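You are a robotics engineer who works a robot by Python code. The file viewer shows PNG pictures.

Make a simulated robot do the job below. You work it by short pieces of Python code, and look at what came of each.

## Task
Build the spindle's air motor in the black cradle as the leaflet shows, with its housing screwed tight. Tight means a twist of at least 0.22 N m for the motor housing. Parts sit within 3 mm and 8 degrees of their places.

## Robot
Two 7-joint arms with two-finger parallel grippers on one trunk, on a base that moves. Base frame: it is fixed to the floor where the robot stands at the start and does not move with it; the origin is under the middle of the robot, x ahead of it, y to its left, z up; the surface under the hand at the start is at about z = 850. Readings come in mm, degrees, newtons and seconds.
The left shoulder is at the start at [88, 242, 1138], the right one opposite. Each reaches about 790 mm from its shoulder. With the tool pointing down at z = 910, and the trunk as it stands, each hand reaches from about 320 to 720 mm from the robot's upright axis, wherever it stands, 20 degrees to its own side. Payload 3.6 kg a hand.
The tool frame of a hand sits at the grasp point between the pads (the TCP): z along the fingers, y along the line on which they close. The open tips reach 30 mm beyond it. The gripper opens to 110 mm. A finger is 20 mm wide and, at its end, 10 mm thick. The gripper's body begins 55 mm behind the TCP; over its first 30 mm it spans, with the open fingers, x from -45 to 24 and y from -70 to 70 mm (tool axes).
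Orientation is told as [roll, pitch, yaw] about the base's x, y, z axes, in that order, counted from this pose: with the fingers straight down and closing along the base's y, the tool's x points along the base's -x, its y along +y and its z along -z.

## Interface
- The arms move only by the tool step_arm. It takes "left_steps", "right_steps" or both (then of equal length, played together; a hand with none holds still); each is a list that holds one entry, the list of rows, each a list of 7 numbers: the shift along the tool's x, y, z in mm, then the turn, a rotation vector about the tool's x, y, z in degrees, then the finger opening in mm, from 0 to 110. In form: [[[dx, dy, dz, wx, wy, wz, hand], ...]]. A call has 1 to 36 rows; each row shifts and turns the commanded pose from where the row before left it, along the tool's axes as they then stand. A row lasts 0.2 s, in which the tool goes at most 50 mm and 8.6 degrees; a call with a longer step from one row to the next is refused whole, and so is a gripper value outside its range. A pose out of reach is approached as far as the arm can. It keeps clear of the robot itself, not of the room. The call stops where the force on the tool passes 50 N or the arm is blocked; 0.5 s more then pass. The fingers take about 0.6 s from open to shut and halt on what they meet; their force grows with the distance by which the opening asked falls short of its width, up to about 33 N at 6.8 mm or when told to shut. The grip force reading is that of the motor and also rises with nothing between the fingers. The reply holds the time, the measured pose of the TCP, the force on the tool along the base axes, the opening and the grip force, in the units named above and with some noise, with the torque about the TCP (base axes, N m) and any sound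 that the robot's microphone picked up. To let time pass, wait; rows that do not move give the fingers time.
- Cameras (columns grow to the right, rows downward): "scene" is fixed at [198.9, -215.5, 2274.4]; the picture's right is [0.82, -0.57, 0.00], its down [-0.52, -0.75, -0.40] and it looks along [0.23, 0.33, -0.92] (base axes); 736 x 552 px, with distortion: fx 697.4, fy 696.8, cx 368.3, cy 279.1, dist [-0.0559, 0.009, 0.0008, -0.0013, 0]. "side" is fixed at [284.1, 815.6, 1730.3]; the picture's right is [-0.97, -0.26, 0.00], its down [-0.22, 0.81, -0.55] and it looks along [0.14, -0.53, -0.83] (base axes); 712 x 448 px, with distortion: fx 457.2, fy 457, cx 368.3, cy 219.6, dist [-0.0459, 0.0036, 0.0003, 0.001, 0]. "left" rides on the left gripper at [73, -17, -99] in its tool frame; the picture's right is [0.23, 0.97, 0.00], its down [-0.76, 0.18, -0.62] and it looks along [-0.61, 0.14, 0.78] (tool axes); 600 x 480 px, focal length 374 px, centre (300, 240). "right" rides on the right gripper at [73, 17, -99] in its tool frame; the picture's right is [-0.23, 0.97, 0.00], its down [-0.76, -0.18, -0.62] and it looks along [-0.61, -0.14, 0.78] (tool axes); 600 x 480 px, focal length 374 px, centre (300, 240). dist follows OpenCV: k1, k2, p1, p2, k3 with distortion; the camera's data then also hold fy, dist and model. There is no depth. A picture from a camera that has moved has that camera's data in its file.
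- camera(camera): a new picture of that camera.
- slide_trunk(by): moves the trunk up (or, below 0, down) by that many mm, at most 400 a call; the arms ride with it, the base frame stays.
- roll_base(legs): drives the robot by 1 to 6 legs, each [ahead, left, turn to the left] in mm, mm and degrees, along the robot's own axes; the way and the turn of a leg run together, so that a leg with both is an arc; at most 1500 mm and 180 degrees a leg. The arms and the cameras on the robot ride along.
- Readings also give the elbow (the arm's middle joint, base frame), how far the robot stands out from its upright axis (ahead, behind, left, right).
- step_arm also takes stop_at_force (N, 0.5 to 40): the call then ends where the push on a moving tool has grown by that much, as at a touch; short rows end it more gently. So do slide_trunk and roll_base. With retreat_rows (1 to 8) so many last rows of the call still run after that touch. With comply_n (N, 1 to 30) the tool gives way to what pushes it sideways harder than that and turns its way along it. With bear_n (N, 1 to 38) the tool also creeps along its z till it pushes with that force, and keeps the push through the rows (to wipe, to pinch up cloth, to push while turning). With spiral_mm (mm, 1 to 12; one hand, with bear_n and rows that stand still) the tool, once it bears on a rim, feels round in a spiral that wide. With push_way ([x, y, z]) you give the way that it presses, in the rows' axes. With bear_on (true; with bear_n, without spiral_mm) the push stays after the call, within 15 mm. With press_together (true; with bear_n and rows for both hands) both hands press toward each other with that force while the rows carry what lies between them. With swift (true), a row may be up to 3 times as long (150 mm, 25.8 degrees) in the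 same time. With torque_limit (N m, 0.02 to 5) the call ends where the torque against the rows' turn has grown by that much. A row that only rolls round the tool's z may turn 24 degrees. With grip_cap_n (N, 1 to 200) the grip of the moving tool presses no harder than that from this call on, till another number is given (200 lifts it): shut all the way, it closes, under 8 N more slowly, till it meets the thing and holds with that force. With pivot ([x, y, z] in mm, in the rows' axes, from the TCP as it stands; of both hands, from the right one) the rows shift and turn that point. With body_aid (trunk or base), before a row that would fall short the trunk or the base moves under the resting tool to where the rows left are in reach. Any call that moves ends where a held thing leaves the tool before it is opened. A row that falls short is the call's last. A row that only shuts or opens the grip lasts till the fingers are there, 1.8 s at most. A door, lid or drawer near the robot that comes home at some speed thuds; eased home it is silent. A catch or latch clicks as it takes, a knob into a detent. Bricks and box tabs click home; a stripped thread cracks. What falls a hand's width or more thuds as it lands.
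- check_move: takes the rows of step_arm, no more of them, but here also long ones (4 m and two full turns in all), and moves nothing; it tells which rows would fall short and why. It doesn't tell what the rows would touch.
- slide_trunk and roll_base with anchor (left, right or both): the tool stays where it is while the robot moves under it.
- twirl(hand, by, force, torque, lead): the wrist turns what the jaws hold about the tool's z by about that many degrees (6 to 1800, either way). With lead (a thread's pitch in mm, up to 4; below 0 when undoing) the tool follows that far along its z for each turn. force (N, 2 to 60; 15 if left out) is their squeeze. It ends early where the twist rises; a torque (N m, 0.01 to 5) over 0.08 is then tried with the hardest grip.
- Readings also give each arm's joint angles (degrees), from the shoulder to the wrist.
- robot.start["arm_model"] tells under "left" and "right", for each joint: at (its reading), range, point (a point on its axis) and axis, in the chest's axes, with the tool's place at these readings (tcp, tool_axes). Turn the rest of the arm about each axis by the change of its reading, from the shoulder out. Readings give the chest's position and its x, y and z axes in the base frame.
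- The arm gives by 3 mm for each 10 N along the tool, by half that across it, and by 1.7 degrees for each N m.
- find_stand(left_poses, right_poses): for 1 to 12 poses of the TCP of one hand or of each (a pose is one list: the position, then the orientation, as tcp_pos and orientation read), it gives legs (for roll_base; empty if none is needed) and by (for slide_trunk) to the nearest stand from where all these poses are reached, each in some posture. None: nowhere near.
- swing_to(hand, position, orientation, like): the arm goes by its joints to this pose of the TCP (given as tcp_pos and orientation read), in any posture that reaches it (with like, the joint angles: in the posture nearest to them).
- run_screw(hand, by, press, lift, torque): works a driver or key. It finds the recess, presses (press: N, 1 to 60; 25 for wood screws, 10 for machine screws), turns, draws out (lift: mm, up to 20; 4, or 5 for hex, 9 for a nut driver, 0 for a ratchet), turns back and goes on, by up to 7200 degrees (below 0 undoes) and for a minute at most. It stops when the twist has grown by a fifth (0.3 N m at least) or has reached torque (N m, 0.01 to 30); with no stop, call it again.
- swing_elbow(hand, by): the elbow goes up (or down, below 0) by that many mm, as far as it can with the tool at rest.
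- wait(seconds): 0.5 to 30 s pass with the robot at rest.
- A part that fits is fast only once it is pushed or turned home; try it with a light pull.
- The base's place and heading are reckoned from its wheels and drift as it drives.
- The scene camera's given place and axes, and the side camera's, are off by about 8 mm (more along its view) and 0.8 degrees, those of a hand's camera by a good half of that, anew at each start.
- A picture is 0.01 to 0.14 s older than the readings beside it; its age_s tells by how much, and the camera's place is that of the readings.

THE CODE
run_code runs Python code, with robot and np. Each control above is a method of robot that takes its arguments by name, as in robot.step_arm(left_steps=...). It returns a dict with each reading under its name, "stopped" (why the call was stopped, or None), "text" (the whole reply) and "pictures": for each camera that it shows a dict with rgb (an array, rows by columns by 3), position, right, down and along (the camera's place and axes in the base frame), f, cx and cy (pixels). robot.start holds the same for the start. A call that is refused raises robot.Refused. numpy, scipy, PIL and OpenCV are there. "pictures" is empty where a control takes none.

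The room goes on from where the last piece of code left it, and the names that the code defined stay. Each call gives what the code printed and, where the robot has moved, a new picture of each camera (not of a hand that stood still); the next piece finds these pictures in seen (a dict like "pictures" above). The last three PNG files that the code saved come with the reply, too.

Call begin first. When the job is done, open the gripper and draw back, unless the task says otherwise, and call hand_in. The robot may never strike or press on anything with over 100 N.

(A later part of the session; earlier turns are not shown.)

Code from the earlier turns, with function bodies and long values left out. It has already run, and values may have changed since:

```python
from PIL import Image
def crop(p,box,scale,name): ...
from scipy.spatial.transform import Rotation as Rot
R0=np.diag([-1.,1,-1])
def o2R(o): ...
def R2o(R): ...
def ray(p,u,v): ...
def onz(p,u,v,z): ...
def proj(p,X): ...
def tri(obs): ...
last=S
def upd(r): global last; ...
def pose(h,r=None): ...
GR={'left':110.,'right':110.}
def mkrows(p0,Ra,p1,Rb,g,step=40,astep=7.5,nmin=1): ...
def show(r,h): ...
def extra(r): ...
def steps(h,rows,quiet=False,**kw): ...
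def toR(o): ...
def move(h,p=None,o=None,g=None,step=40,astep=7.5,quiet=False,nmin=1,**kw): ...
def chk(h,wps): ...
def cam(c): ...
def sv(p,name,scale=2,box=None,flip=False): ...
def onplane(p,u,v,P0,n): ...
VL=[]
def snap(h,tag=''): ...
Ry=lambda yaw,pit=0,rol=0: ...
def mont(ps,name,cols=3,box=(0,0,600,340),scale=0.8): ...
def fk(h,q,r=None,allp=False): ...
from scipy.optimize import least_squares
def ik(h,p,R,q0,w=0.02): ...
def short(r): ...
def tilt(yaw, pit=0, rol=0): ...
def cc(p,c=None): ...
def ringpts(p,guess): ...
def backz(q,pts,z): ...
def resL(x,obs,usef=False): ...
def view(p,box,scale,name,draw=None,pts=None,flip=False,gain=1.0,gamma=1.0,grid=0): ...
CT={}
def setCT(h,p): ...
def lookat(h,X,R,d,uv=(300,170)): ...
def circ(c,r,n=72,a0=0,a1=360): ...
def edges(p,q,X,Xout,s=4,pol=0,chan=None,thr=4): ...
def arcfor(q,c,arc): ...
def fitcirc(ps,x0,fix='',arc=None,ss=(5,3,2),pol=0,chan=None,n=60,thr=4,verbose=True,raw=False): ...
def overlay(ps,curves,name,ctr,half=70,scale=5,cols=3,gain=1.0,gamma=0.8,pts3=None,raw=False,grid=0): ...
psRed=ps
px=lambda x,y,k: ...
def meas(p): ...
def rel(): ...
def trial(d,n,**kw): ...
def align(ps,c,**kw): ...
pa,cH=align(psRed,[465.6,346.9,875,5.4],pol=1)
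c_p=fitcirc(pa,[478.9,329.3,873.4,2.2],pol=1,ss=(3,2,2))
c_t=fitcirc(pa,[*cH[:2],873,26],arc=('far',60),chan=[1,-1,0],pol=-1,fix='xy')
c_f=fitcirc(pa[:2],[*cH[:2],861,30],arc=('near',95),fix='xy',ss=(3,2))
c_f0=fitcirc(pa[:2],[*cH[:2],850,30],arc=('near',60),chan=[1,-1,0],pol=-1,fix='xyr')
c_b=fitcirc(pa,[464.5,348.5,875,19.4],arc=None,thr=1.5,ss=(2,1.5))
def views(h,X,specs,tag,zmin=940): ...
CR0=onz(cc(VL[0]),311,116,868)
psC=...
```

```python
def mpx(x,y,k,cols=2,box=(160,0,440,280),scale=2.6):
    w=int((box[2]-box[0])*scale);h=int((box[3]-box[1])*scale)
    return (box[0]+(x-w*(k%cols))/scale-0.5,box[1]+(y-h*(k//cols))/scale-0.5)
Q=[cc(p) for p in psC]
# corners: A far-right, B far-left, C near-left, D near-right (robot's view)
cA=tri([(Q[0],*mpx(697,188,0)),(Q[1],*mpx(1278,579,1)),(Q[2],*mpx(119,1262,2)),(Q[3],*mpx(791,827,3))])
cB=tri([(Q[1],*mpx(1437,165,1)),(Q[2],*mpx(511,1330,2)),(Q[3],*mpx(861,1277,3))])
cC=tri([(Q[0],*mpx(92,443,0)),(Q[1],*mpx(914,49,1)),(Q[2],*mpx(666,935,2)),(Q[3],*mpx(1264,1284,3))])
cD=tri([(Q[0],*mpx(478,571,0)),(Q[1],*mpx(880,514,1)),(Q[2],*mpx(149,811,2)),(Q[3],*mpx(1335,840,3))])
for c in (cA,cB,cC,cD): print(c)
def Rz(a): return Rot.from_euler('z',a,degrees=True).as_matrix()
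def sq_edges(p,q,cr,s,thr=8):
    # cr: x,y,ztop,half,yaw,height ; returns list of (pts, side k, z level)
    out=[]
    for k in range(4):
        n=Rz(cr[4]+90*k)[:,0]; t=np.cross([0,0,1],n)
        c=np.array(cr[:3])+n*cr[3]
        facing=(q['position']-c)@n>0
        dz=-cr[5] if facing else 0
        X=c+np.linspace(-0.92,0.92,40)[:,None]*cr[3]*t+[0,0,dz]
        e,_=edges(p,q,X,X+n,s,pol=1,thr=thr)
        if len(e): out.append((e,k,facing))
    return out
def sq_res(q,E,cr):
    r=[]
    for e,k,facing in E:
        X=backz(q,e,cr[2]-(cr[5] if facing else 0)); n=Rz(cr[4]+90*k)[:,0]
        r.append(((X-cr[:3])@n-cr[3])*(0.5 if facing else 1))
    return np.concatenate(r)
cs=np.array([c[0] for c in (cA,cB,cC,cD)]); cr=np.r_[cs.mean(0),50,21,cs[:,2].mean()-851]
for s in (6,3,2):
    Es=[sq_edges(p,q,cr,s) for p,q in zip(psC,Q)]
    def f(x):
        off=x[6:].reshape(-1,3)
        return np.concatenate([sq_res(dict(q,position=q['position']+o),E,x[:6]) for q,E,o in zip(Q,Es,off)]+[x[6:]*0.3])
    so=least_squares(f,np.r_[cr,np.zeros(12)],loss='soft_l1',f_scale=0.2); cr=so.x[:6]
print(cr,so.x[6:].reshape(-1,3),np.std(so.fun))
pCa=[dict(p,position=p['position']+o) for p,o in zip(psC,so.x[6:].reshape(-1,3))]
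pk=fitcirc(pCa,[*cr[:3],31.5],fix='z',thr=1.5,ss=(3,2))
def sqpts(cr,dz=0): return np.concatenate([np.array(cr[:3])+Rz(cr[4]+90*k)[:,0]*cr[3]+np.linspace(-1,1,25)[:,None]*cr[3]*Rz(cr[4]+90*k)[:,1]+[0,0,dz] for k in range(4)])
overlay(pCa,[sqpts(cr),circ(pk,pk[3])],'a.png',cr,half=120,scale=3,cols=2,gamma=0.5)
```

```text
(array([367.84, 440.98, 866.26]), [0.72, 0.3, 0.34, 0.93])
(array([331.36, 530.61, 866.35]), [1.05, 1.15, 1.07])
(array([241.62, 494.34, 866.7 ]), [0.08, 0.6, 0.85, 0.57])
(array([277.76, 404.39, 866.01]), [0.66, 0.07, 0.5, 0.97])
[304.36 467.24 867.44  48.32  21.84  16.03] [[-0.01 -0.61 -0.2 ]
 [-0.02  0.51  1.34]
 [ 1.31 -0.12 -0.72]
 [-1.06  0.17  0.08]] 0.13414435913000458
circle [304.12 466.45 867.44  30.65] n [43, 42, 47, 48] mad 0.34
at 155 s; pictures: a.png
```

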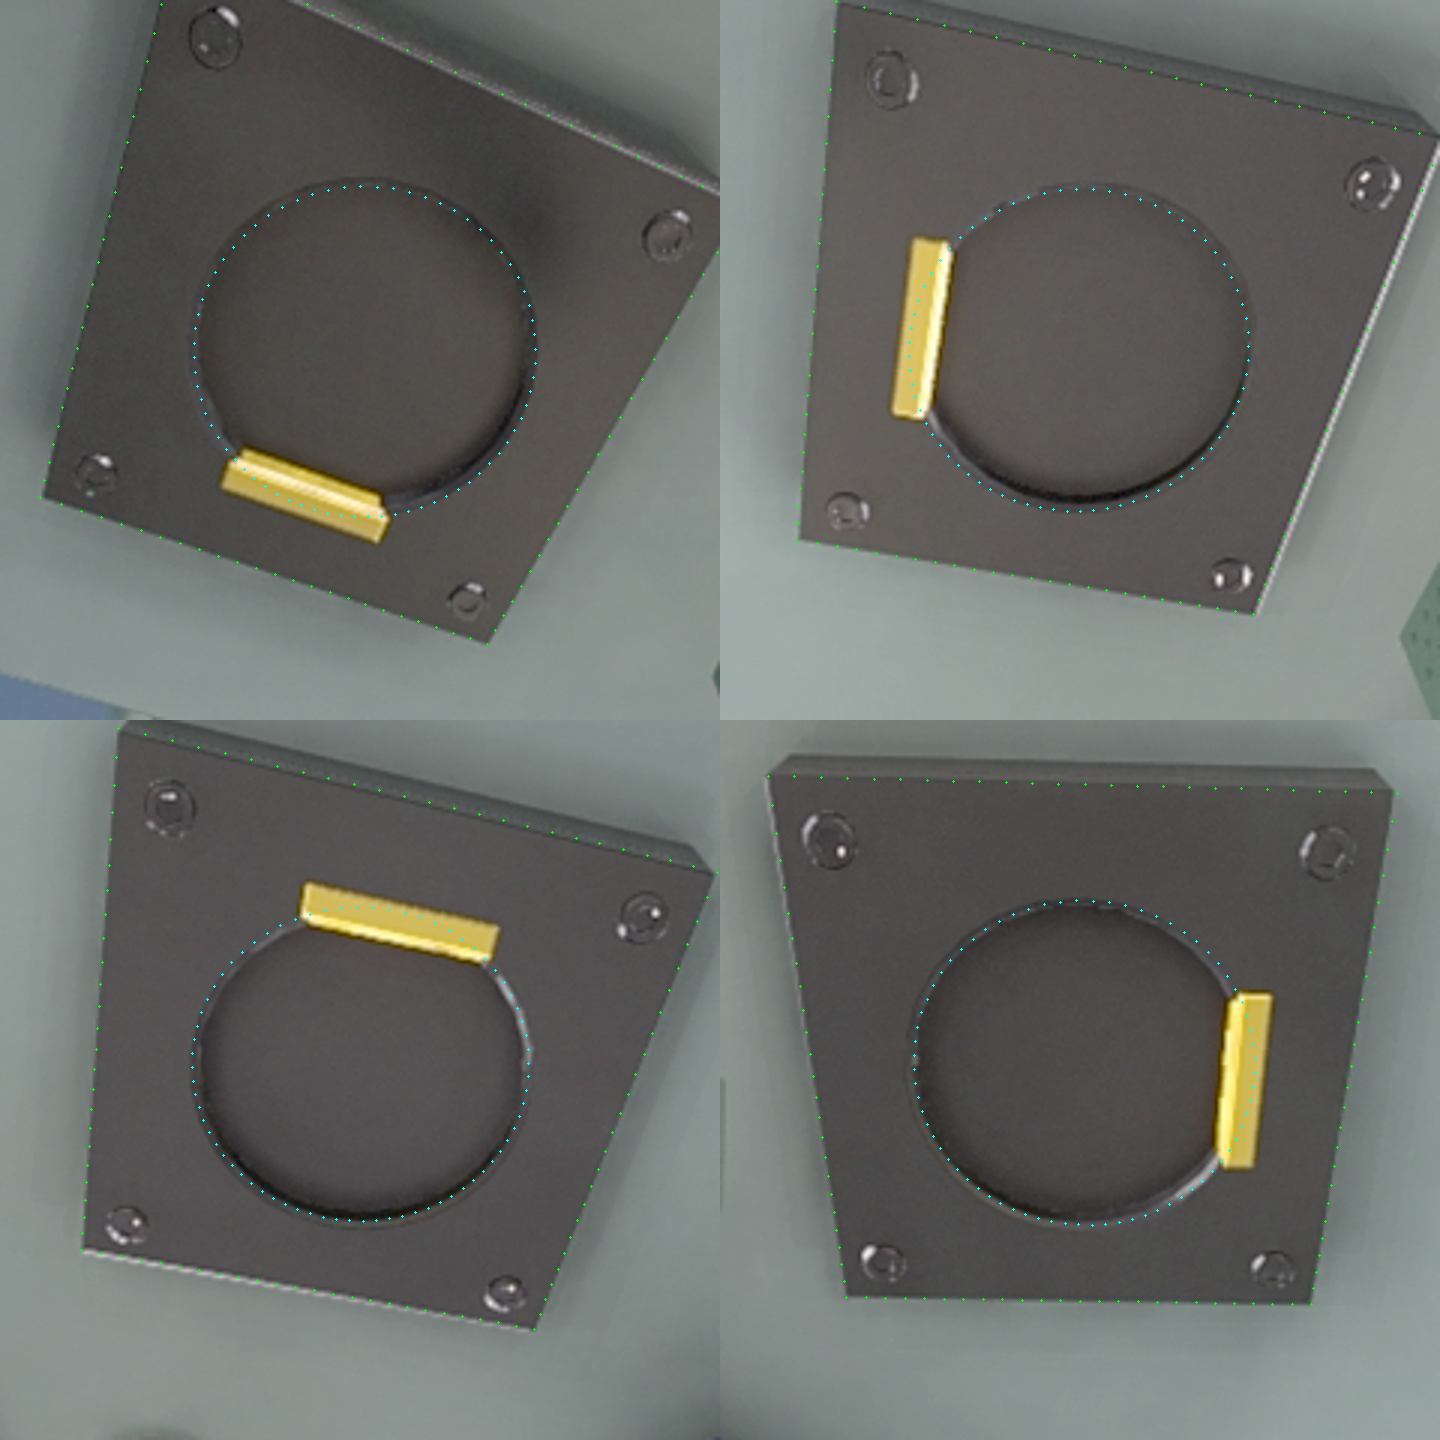

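```python
CR=cr.copy()
q=cc(pa[2]); a=onz(q,280,67.7,863); b=onz(q,331,74,863); print('flat normal',np.degrees(np.arctan2(*(b-a)[[1,0]]))+90,(a+b)/2-cH[:3], 'pin',np.degrees(np.arctan2(c_p[1]-cH[1],c_p[0]-cH[0])))
# commanded-pose tracking
CMD={}
def resetcmd(h):
    p,R=pose(h); CMD[h]=[p,R,1]
resetcmd('left');resetcmd('right')
def steps(h,rows,quiet=False,**kw):
    r=upd(robot.step_arm(**{h+'_steps':[rows]},**kw))
    GR[h]=rows[-1][6]
    special=r['stopped'] or short(r) or any(k in kw for k in('bear_n','comply_n','pivot','body_aid'))
    p,R,n=CMD[h]; p=p.copy()
    moved=False
    for w in rows:
        p=p+R@np.array(w[:3]); R=R@Rot.from_rotvec(np.radians(w[3:6])).as_matrix()
        moved|=bool(np.abs(w[:6]).max()>0)
    pm,Rm=pose(h); F=np.linalg.norm(r[h+'_wrist_force'])
    if special or np.linalg.norm(pm-p)>4.5+0.35*F: resetcmd(h)
    elif moved and F<3:
        n=min(n+1,6); p=p+(pm-p)/n
        R=R@Rot.from_rotvec(Rot.from_matrix(R.T@Rm).as_rotvec()/n).as_matrix(); CMD[h]=[p,R,n]
    else: CMD[h]=[p,R,n]
    if not quiet or r['stopped'] or short(r): show(r,h); extra(r)
    return r
def extra(r):
    out=[l for l in r['text'].split('\n') if not any(l.startswith(k) for k in ['time_s','left_','right_','trunk travel','robot x','stands out','chest ']) and 'joints allow' not in l]
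    if out: print('   >>',' | '.join(out))
def move(h,p=None,o=None,g=None,step=40,astep=7.5,quiet=False,nmin=1,**kw):
    p0,Ra,_=CMD[h]
    p=p0 if p is None else np.array(p,float)
    Rb=Ra if o is None else toR(o)
    rows=mkrows(p0,Ra,p,Rb,GR[h] if g is None else g,step,astep,nmin)
    for i in range(0,len(rows),36):
        r=steps(h,rows[i:i+36],quiet=quiet,**kw)
        if r['stopped']: break
    return r
def mover(h,d,**kw): return move(h,CMD[h][0]+np.array(d,float),**kw)
def grip(h,g,n=1,**kw): return steps(h,[[0,0,0,0,0,0,float(g)]]*n,**kw)
r=move('left',[360,430,980],Ry(0),quiet=True)
r=move('left',[440,370,980],Ry(-100),quiet=True)
r=move('left',[465.4,346.9,925],Ry(-143.7),g=76)
p=snap('left','pre'); c=fitcirc([p],[465.4,346.9,875,5.3],fix='z',pol=1); c2=fitcirc([p],c_p,fix='z',pol=1,ss=(4,2,2)); print(p['tcp'],R2o(p['R']))
overlay([p],[circ(c,c[3]),circ(c2,c2[3])],'a.png',c,half=130,scale=4)
```

```text
flat normal 36.56998769811108 [ 21.12  15.29 -12.  ] pin -53.69476722161346
left t=163.0 pos [466.5 345.6 921.9] ori [  -0.4    0.  -144.1] F [ 0.8 -0.4 -0.2] M [ 0.01 -0.02 -0.02] w 75.9 gf 0.1 stop: None
circle [465.3  348.39 875.     5.49] n [57] mad 0.11
circle [478.33 330.44 873.2    2.43] n [60] mad 0.11
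[466.4 345.7 922. ] [  -0.2    0.2 -143.8]
at 163 s; pictures: scene, left, side, a.png
```

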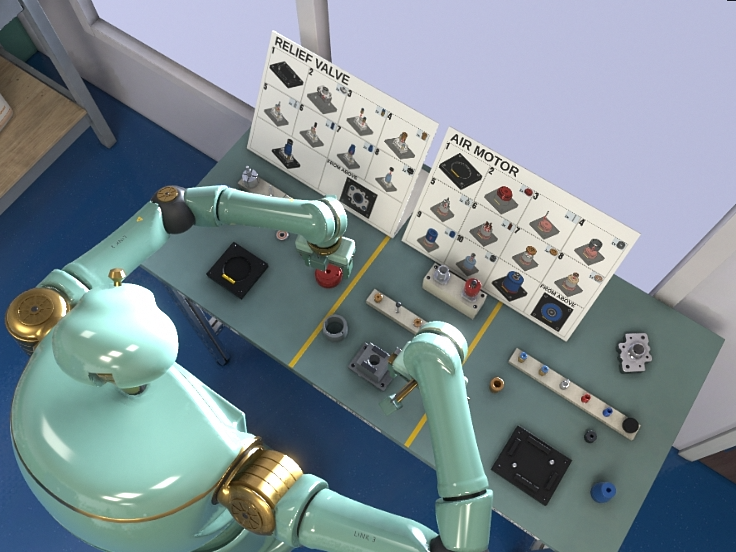

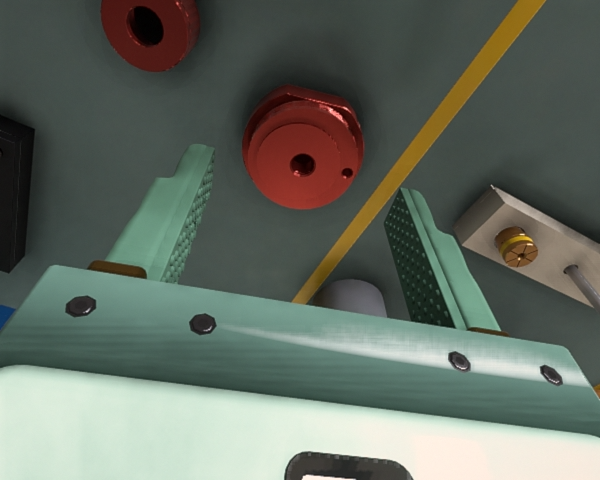

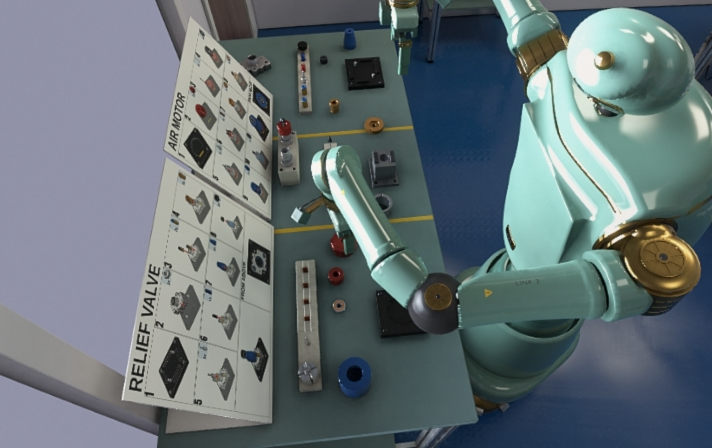

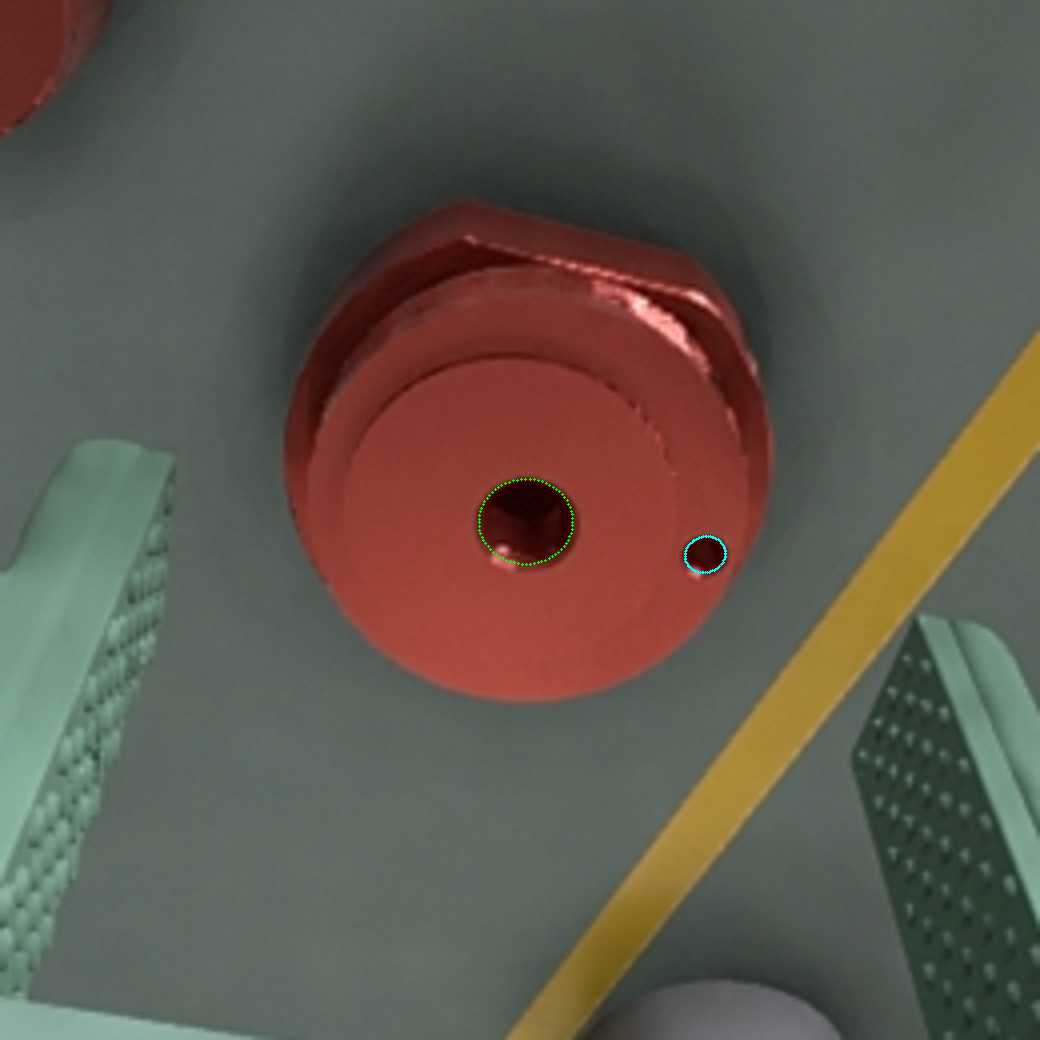

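```python
print(CMD['left'])
r=move('left',[465.4,347.3,895.5],Ry(-143.7),step=10,stop_at_force=6)
p=snap('left','pre'); c=fitcirc([p],[465.4,346.9,875,5.3],fix='z',pol=1); print(p['tcp'], 'in tool',p['R'].T@(c[:3]-p['tcp']))
if not r['stopped']:
    r=grip('left',0,grip_cap_n=25)
    r=upd(robot.wait(seconds=0.5)); show(r,'left')
    pG=snap('left','grip'); c=fitcirc([pG],[465.4,346.9,875,5.3],fix='z',pol=1); print('in tool',pG['R'].T@(c[:3]-pG['tcp']))
    r=mover('left',[0,0,40],step=10)
    pH=snap('left','held')
```

```text
[array([465.67, 346.57, 924.23]), array([[ 0.81,  0.59, -0.  ],
       [ 0.59, -0.81,  0.  ],
       [ 0.  , -0.  , -1.  ]]), 4]
left t=165.0 pos [464.8 346.6 893.8] ori [  -0.3    0.1 -143.8] F [-0.2  0.1  0.1] M [ 0.    0.01 -0.01] w 75.9 gf 0.0 stop: None
circle [465.87 348.81 875.     5.36] n [55] mad 0.06
[464.8 346.4 894. ] in tool [ 2.22 -1.25 19.01]
left t=166.7 pos [465.3 346.4 894.2] ori [   0.1    0.2 -143.7] F [-0.8  0.1 -0.5] M [-0.04 -0.03  0.  ] w 50.6 gf 22.7 stop: None
left t=167.2 pos [465.4 346.2 893.7] ori [   0.1    0.2 -143.7] F [-1.2 -0.1  0. ] M [-0.01 -0.01  0.  ] w 50.6 gf 23.2 stop: None
circle [465.36 348.46 875.     5.39] n [53] mad 0.09
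in tool [ 1.24 -1.84 18.7 ]
left t=168.9 pos [467.1 346.8 935.8] ori [   0.     0.3 -143.7] F [-0.2 -1.1 -2.1] M [-0.01  0.    0.  ] w 50.6 gf 22.8 stop: None
at 169 s; pictures: scene, left, side
```

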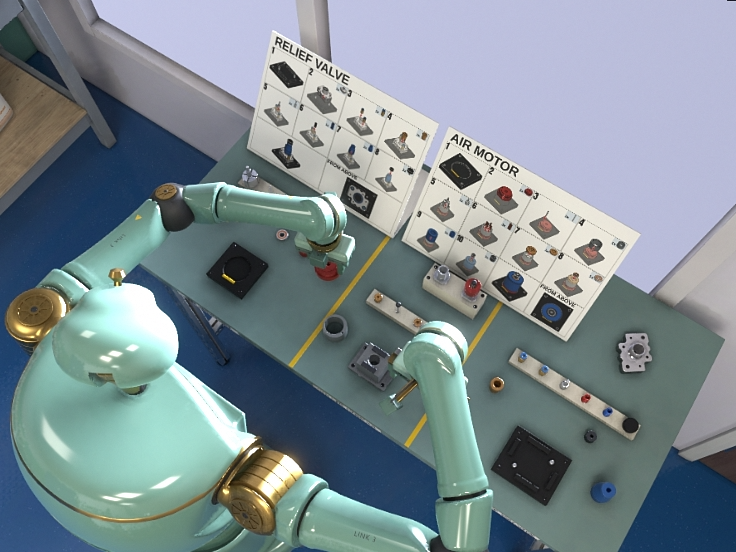

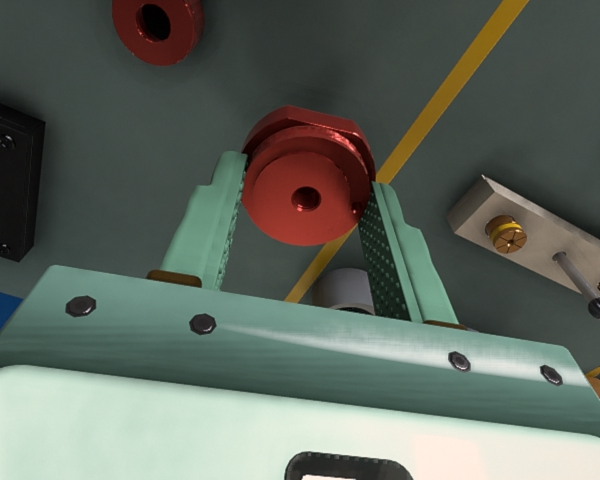

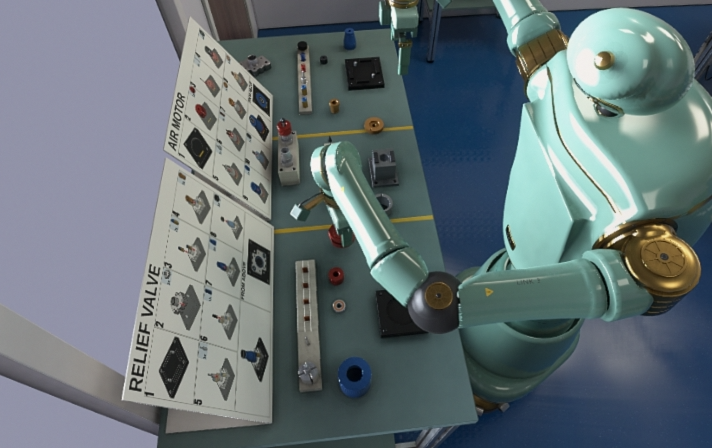

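```python
def hf(p):
    """picture with camera in the hand frame (origin TCP, z up, x ahead)"""
    cp,A=CT[p['hand']]
    q=dict(p); q['position']=R0@cp; q['right'],q['down'],q['along']=(R0@A).T
    return q
def Rh(p): return p['R']@R0.T
def locate(p,verbose=True,ss=(8,3,2),zprior=0.5):
    """returns picture whose position (and tcp) is corrected with the cradle's outline"""
    q=cc(p); off=np.zeros(3)
    for s in ss:
        qq=dict(q,position=q['position']+off)
        E=sq_edges(p,qq,CR,s,thr=10)
        f=lambda o: np.r_[sq_res(dict(q,position=q['position']+o),E,CR),o*np.array([0.1,0.1,zprior])]
        so=least_squares(f,off,loss='cauchy',f_scale=0.2); off=so.x
    inl=[(k,int((np.abs(sq_res(dict(q,position=q['position']+off),[(e,k,fa)],CR))<0.35).sum())) for e,k,fa in E]
    if verbose: print('locate off',off,'inliers',inl)
    return dict(p,position=p['position']+off,tcp=p['tcp']+off)
hH=fitcirc([hf(pH)],[-1.2,-1.8,-18.7,5.4],fix='z',pol=1,raw=True)
hP=fitcirc([hf(pH)],[-1.2,20.1,-20.5,2.3],fix='z',pol=1,raw=True,ss=(3,2,2))
q=hf(pH)
overlay([q],[circ(hH,hH[3]),circ(hP,hP[3]),circ([*hH[:2],-30.2],29.55),circ([*hH[:2],-19.6],25.8)],'b.png',hH,half=100,scale=5,raw=True,grid=10)
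r=move('left',[420,380,960],Ry(-100),quiet=True)
r=move('left',[*CR[:2],950],Ry(21.8),quiet=True)
tgt=np.r_[CR[:2],917]-Rz(21.8)@np.r_[hH[:2],0]
r=move('left',tgt,Ry(21.8),step=15)
p=locate(snap('left','hover')); 
hH=fitcirc([hf(p)],[-1.2,-1.8,-18.7,5.4],fix='z',pol=1,raw=True)
print('plate centre - cradle',(p['tcp']+Rh(p)@hH[:3])[:2]-CR[:2], R2o(p['R']))
overlay([p],[sqpts(CR),circ(CR,30.5)],'a.png',CR,half=140,scale=4,grid=20)
```

```text
circle [ -1.45  -1.04 -18.7    5.98] n [50] mad 0.04
circle [ -2.12  20.57 -20.5    2.21] n [60] mad 0.11
left t=172.6 pos [388.4 401.9 958. ] ori [  0.1  -0.1 -67.2] F [ 0.1 -0.8 -0.2] M [ 0.02 -0.04  0.02] w 22.1 gf 0.0 stop: stopped in row 6 (left hand): the held thing left the tool; the commanded pose is now the measured one
   >> stopped in row 6 (left hand): the held thing left the tool; the commanded pose is now the measured one
left t=175.6 pos [306.3 468.5 917.3] ori [-0.1 -0.2 22. ] F [ 0.3  0.1 -0.3] M [-0.02  0.01  0.02] w 0.3 gf 25.9 stop: None
locate off [-0.27  1.08  0.28] inliers [(0, 2), (1, 40), (2, 40), (3, 40)]
numpy/_core/fromnumeric.py:3860: RuntimeWarning: Mean of empty slice.
  return _methods._mean(a, axis=axis, dtype=dtype,
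numpy/_core/_methods.py:144: RuntimeWarning: invalid value encountered in scalar divide
  ret = ret.dtype.type(ret / rcount)
circle [ -1.2  -1.8 -18.7   5.4] n [0] mad nan
plate centre - cradle [1.34 0.06] [ 0.1 -0.1 21.9]
at 176 s; pictures: scene, left, side, b.png, a.png
```

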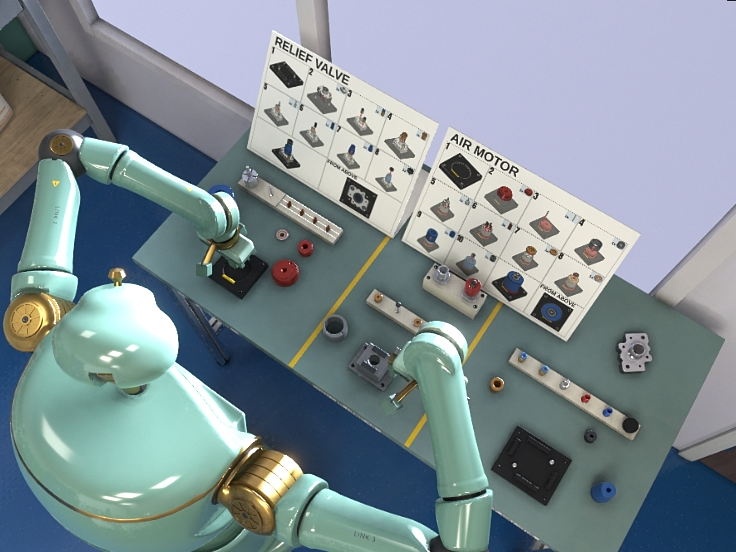

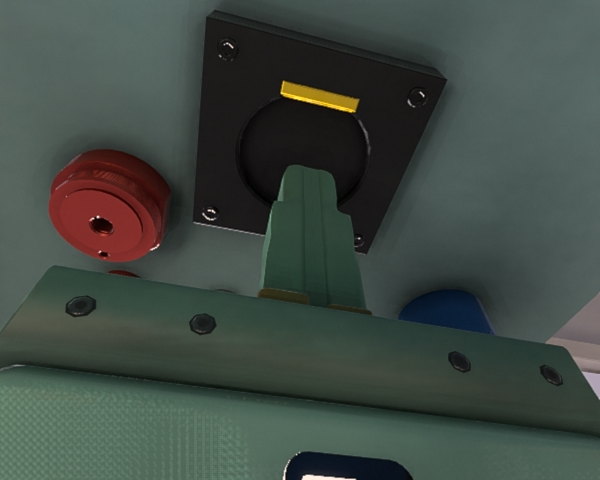

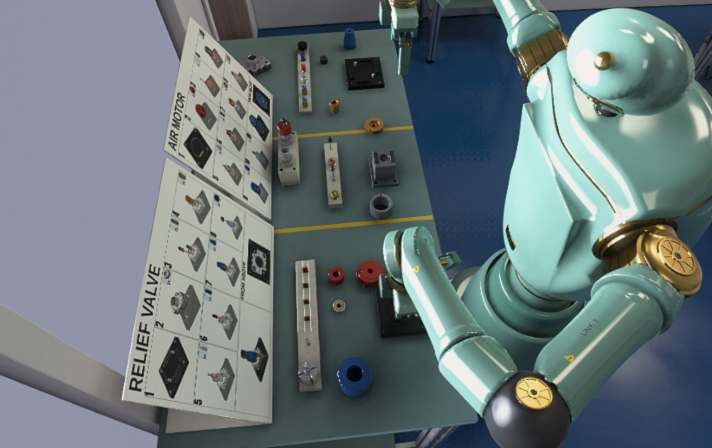

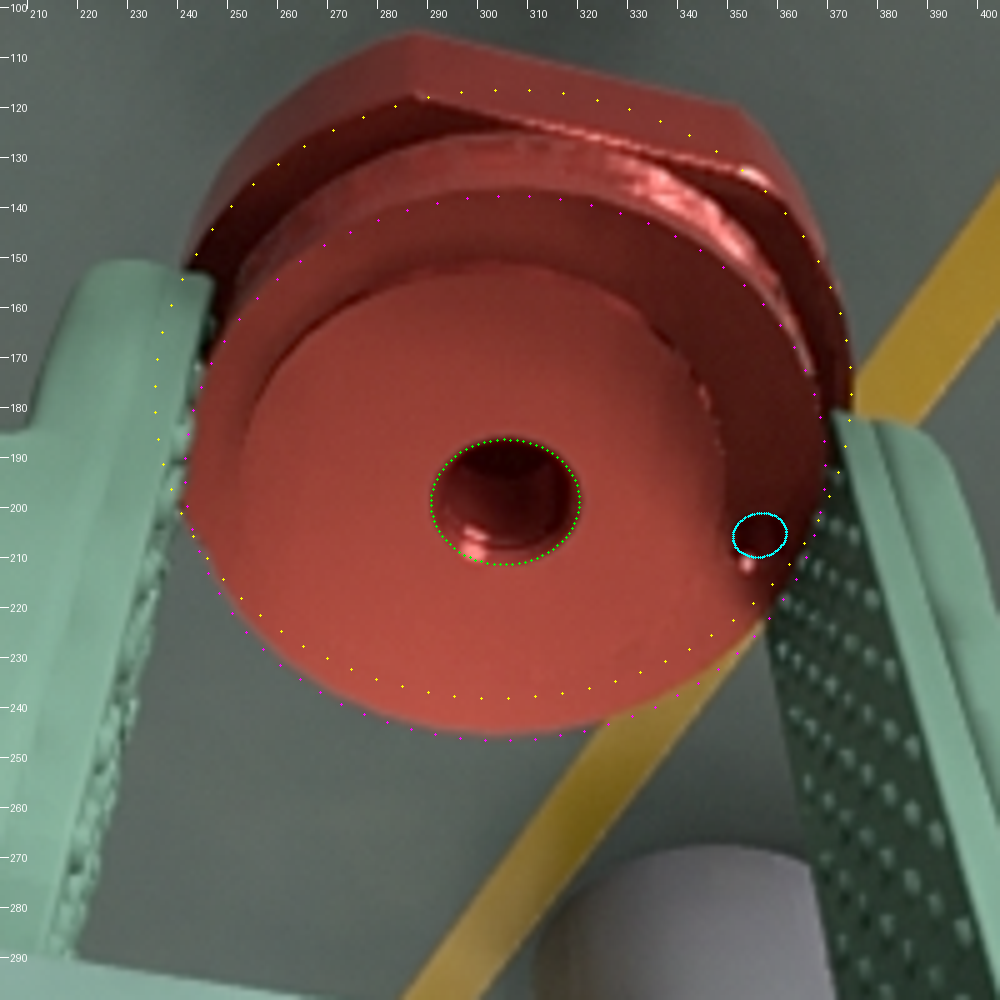

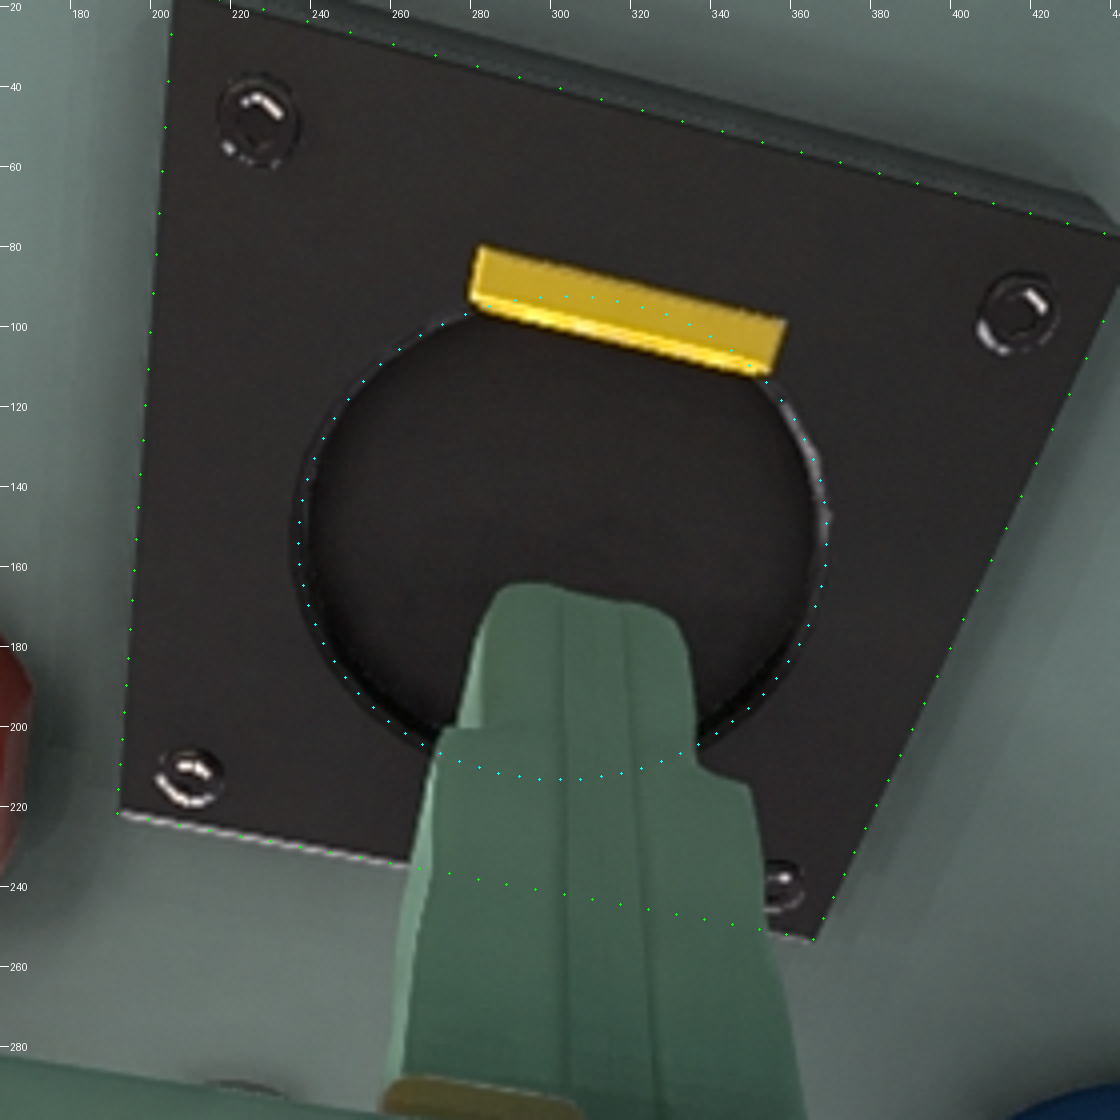

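```python
class Halt(Exception): pass
_steps=steps
def steps(h,rows,quiet=False,**kw):
    r=_steps(h,rows,quiet=quiet,**kw)
    if r['stopped'] and 'left the tool' in r['stopped']: raise Halt(r['stopped'])
    return r
a=view(pG,(200,90,410,270),3.4,None,grid=10,gamma=0.8); b=view(pH,(200,90,410,270),3.4,None,grid=10,gamma=0.8)
M=Image.new('RGB',(a.width*2,a.height)); M.paste(a,(0,0)); M.paste(b,(a.width,0)); M.save('a.png')
for p_ in (pG,pH):
    q=hf(p_)
    fitcirc([q],[-1.2,-1.5,-19.6,25.8],fix='z',arc=('far',45),chan=[1,-1,0],pol=-1,raw=True)
    fitcirc([q],[-1.2,-1.5,-18.7,6],fix='z',pol=1,raw=True)
    fitcirc([q],[-1.2,-1.5,-30.2,29.55],fix='z',arc=('near',70),raw=True)
r=mover('left',[0,0,50],g=110)
p=snap('left','after')
```

```text
circle [ -1.65  -0.99 -19.6   25.37] n [60] mad 0.08
circle [ -2.12  -1.28 -18.7    5.37] n [53] mad 0.09
circle [ -1.76  -1.26 -30.2   29.53] n [36] mad 0.10
circle [ -1.09  -1.   -19.6   24.75] n [60] mad 0.08
circle [ -1.44  -1.04 -18.7    5.98] n [50] mad 0.04
circle [ -1.67  -1.2  -30.2   29.65] n [36] mad 0.09
left t=177.1 pos [306.7 468.5 966.6] ori [ 0.2  0.  22. ] F [1.  0.1 0.3] M [0.   0.01 0.  ] w 109.8 gf 0.1 stop: None
at 178 s; pictures: scene, left, side, a.png
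```

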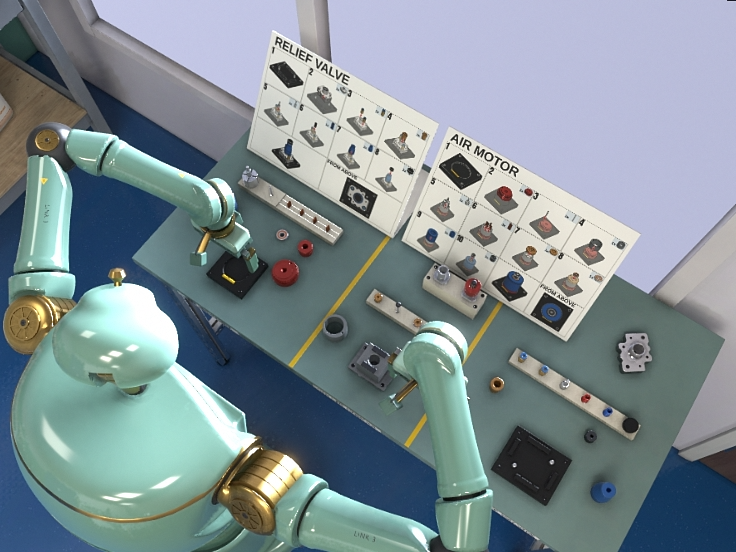

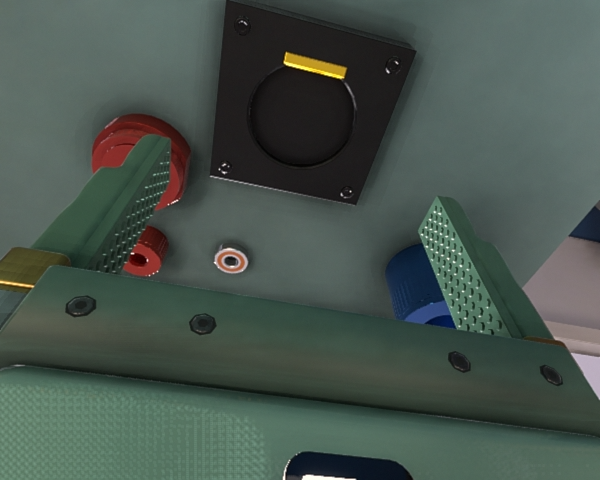

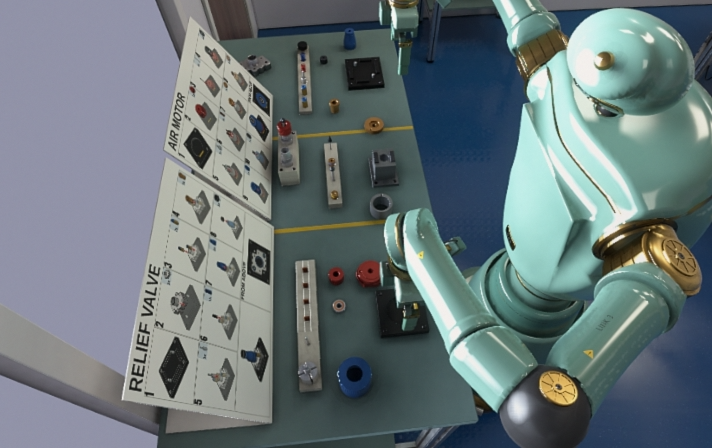

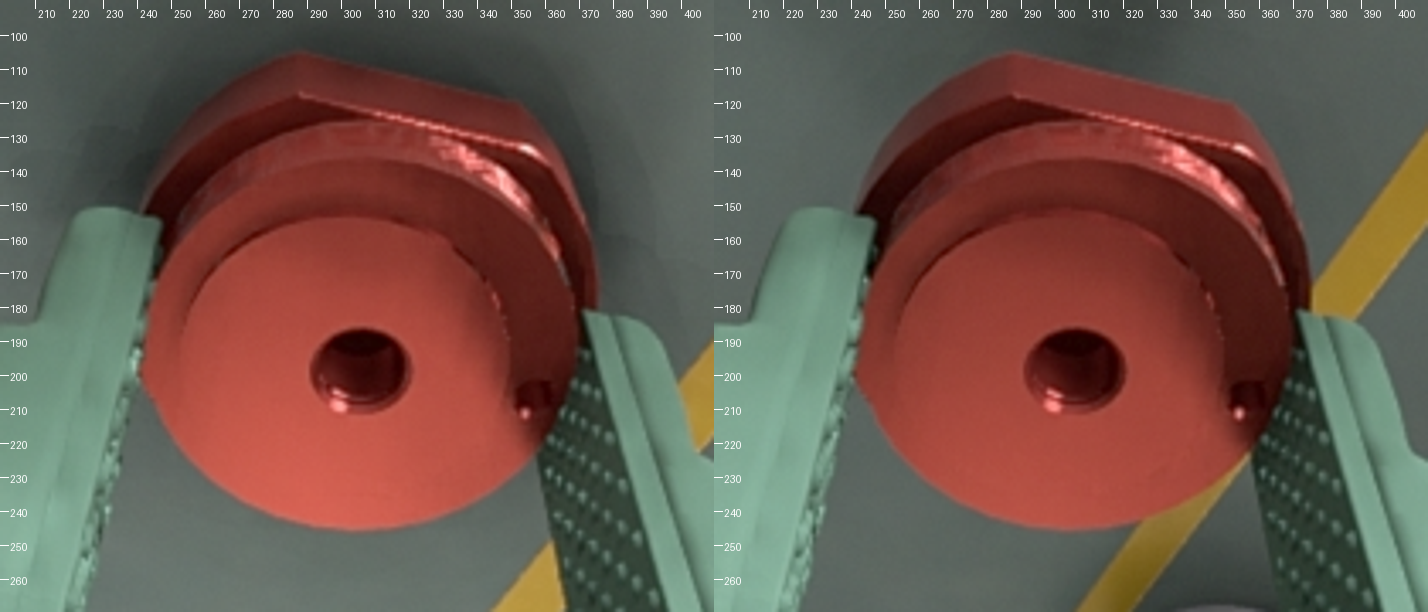

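```python
g=onz(cc(VL[-2]),101,225,875); print(g)
psR=views('left',g,[(tilt(21),200,(300,130)),(tilt(-60),200,(300,130))],'red2')
pa2,cH=align(psR,[*g,5.4],pol=1,ss=(8,4,2))
gp=onz(cc(VL[-4]),104,254,873.2)
c_p=fitcirc(pa2,[*gp,2.2],pol=1,ss=(4,2,2),fix='z')
pin_ang=np.degrees(np.arctan2(c_p[1]-cH[1],c_p[0]-cH[0])); print(pin_ang)
overlay(pa2,[circ(c,c[3]) for c in (cH,c_p)],'a.png',cH,half=75,scale=4.5,cols=2,grid=10)
```

```text
[388.87 401.88 875.  ]
left t=182.3 pos [396.4 398.8 950.6] ori [ -0.1   0.2 -59.9] F [-0.3  0.7  0.3] M [-0.02  0.    0.01] w 109.8 gf 0.1 stop: None
[103.3, 20.8, -93.0, 97.2, 125.8, -106.4, 28.5]
per view [[388.67, 402.66, 5.06], [389.09, 404.47, 5.21]] mean [388.88 403.56 875.     5.14]
circle [409.84 410.24 873.2    2.03] n [60, 60] mad 0.11
17.670878191994536
at 182 s; pictures: scene, left, side, a.png
```

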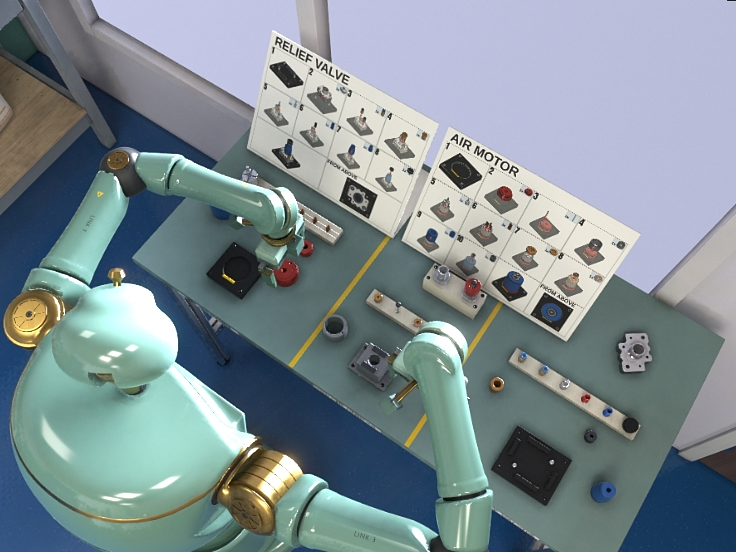

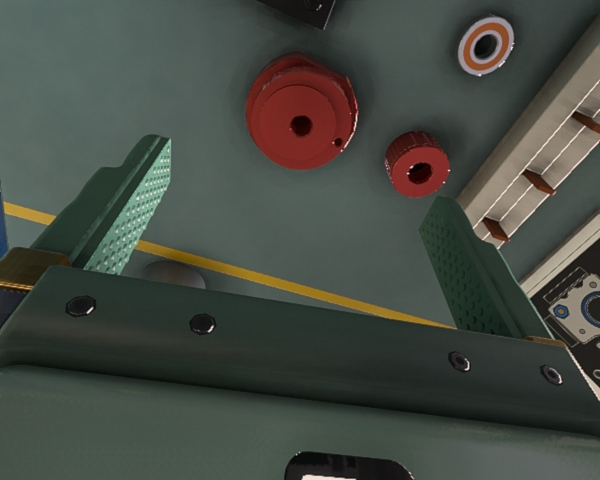

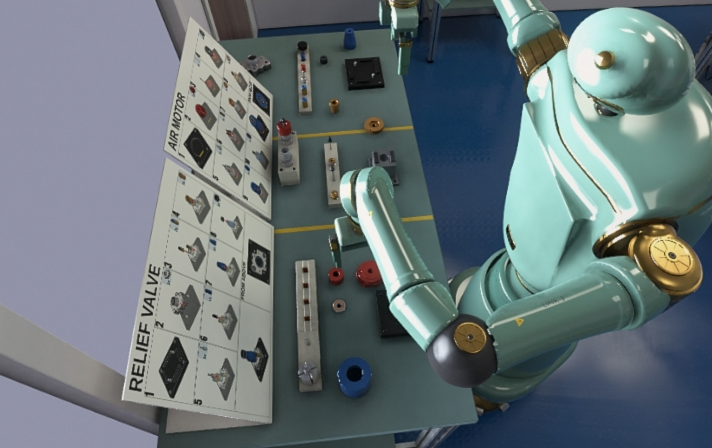

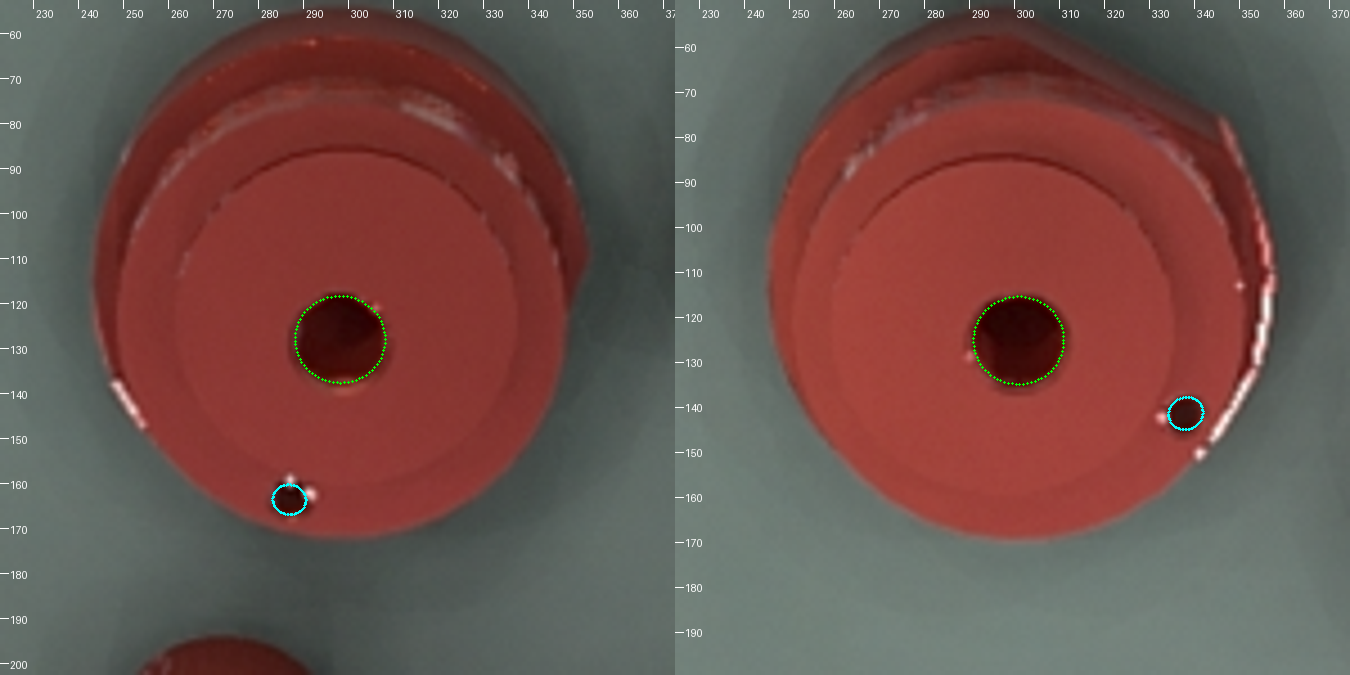

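```python
OFFL=np.array([0,-1.2,0])   # centre between the pads in the hand frame
yaw=-25
t=np.r_[cH[:2],925]-Rz(yaw)@OFFL
r=move('left',t,Ry(yaw),g=68,quiet=True)
r=move('left',[t[0],t[1],898],Ry(yaw),step=10,stop_at_force=6)
p=snap('left','pre'); c=fitcirc([p],[*cH[:2],875,5.3],fix='z',pol=1); print('in hand',Rh(p).T@(c[:3]-p['tcp']))
if not r['stopped']:
    r=grip('left',0,grip_cap_n=200)
    r=upd(robot.wait(seconds=1)); show(r,'left'); print(r['left_mean force'])
    for i in range(3):
        r=mover('left',[0,0,-1.5],nmin=2,quiet=True)
        r=upd(robot.wait(seconds=0.6)); print(r['left_tcp_pos'],r['left_mean force'],r['left_gripper_width'],r['left_grip_force'])
        pp=snap('left'); fitcirc([hf(pp)],[0,-1.2,875-pp['tcp'][2],5.5],fix='z',pol=1,raw=True)
```

```text
left t=185.1 pos [388.8 403.8 898.8] ori [ -0.1   0.  -25. ] F [-0.1  0.8  0.6] M [-0.01  0.02  0.  ] w 67.8 gf 0.0 stop: None
circle [387.51 402.74 875.     5.2 ] n [54] mad 0.17
in hand [ -0.68  -1.59 -24.1 ]
left t=186.7 pos [388.7 403.9 898.9] ori [  0.    0.  -24.9] F [-0.2  0.2 -0.7] M [ 0.02 -0.04 -0.01] w 50.2 gf 32.9 stop: None
left t=187.7 pos [388.7 403.9 898.9] ori [  0.    0.  -24.9] F [0.7 0.7 1.4] M [ 0.   -0.01  0.  ] w 50.2 gf 33.4 stop: None
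[-0.1, 0.3, -0.11]
[390.2, 404.5, 898.3] [0.5, -0.96, 3.1] 50.2 33.2
circle [ -0.24  -0.81 -23.3    5.33] n [55] mad 0.13
[390.3, 404.6, 898.3] [-0.71, -2.33, 5.41] 50.2 32.8
circle [ -0.28  -0.69 -23.3    5.35] n [56] mad 0.14
[390.4, 404.7, 898.3] [-3.63, -0.43, 10.31] 50.2 32.5
circle [ -0.21  -0.81 -23.3    5.3 ] n [54] mad 0.13
at 193 s; pictures: scene, left, side
```

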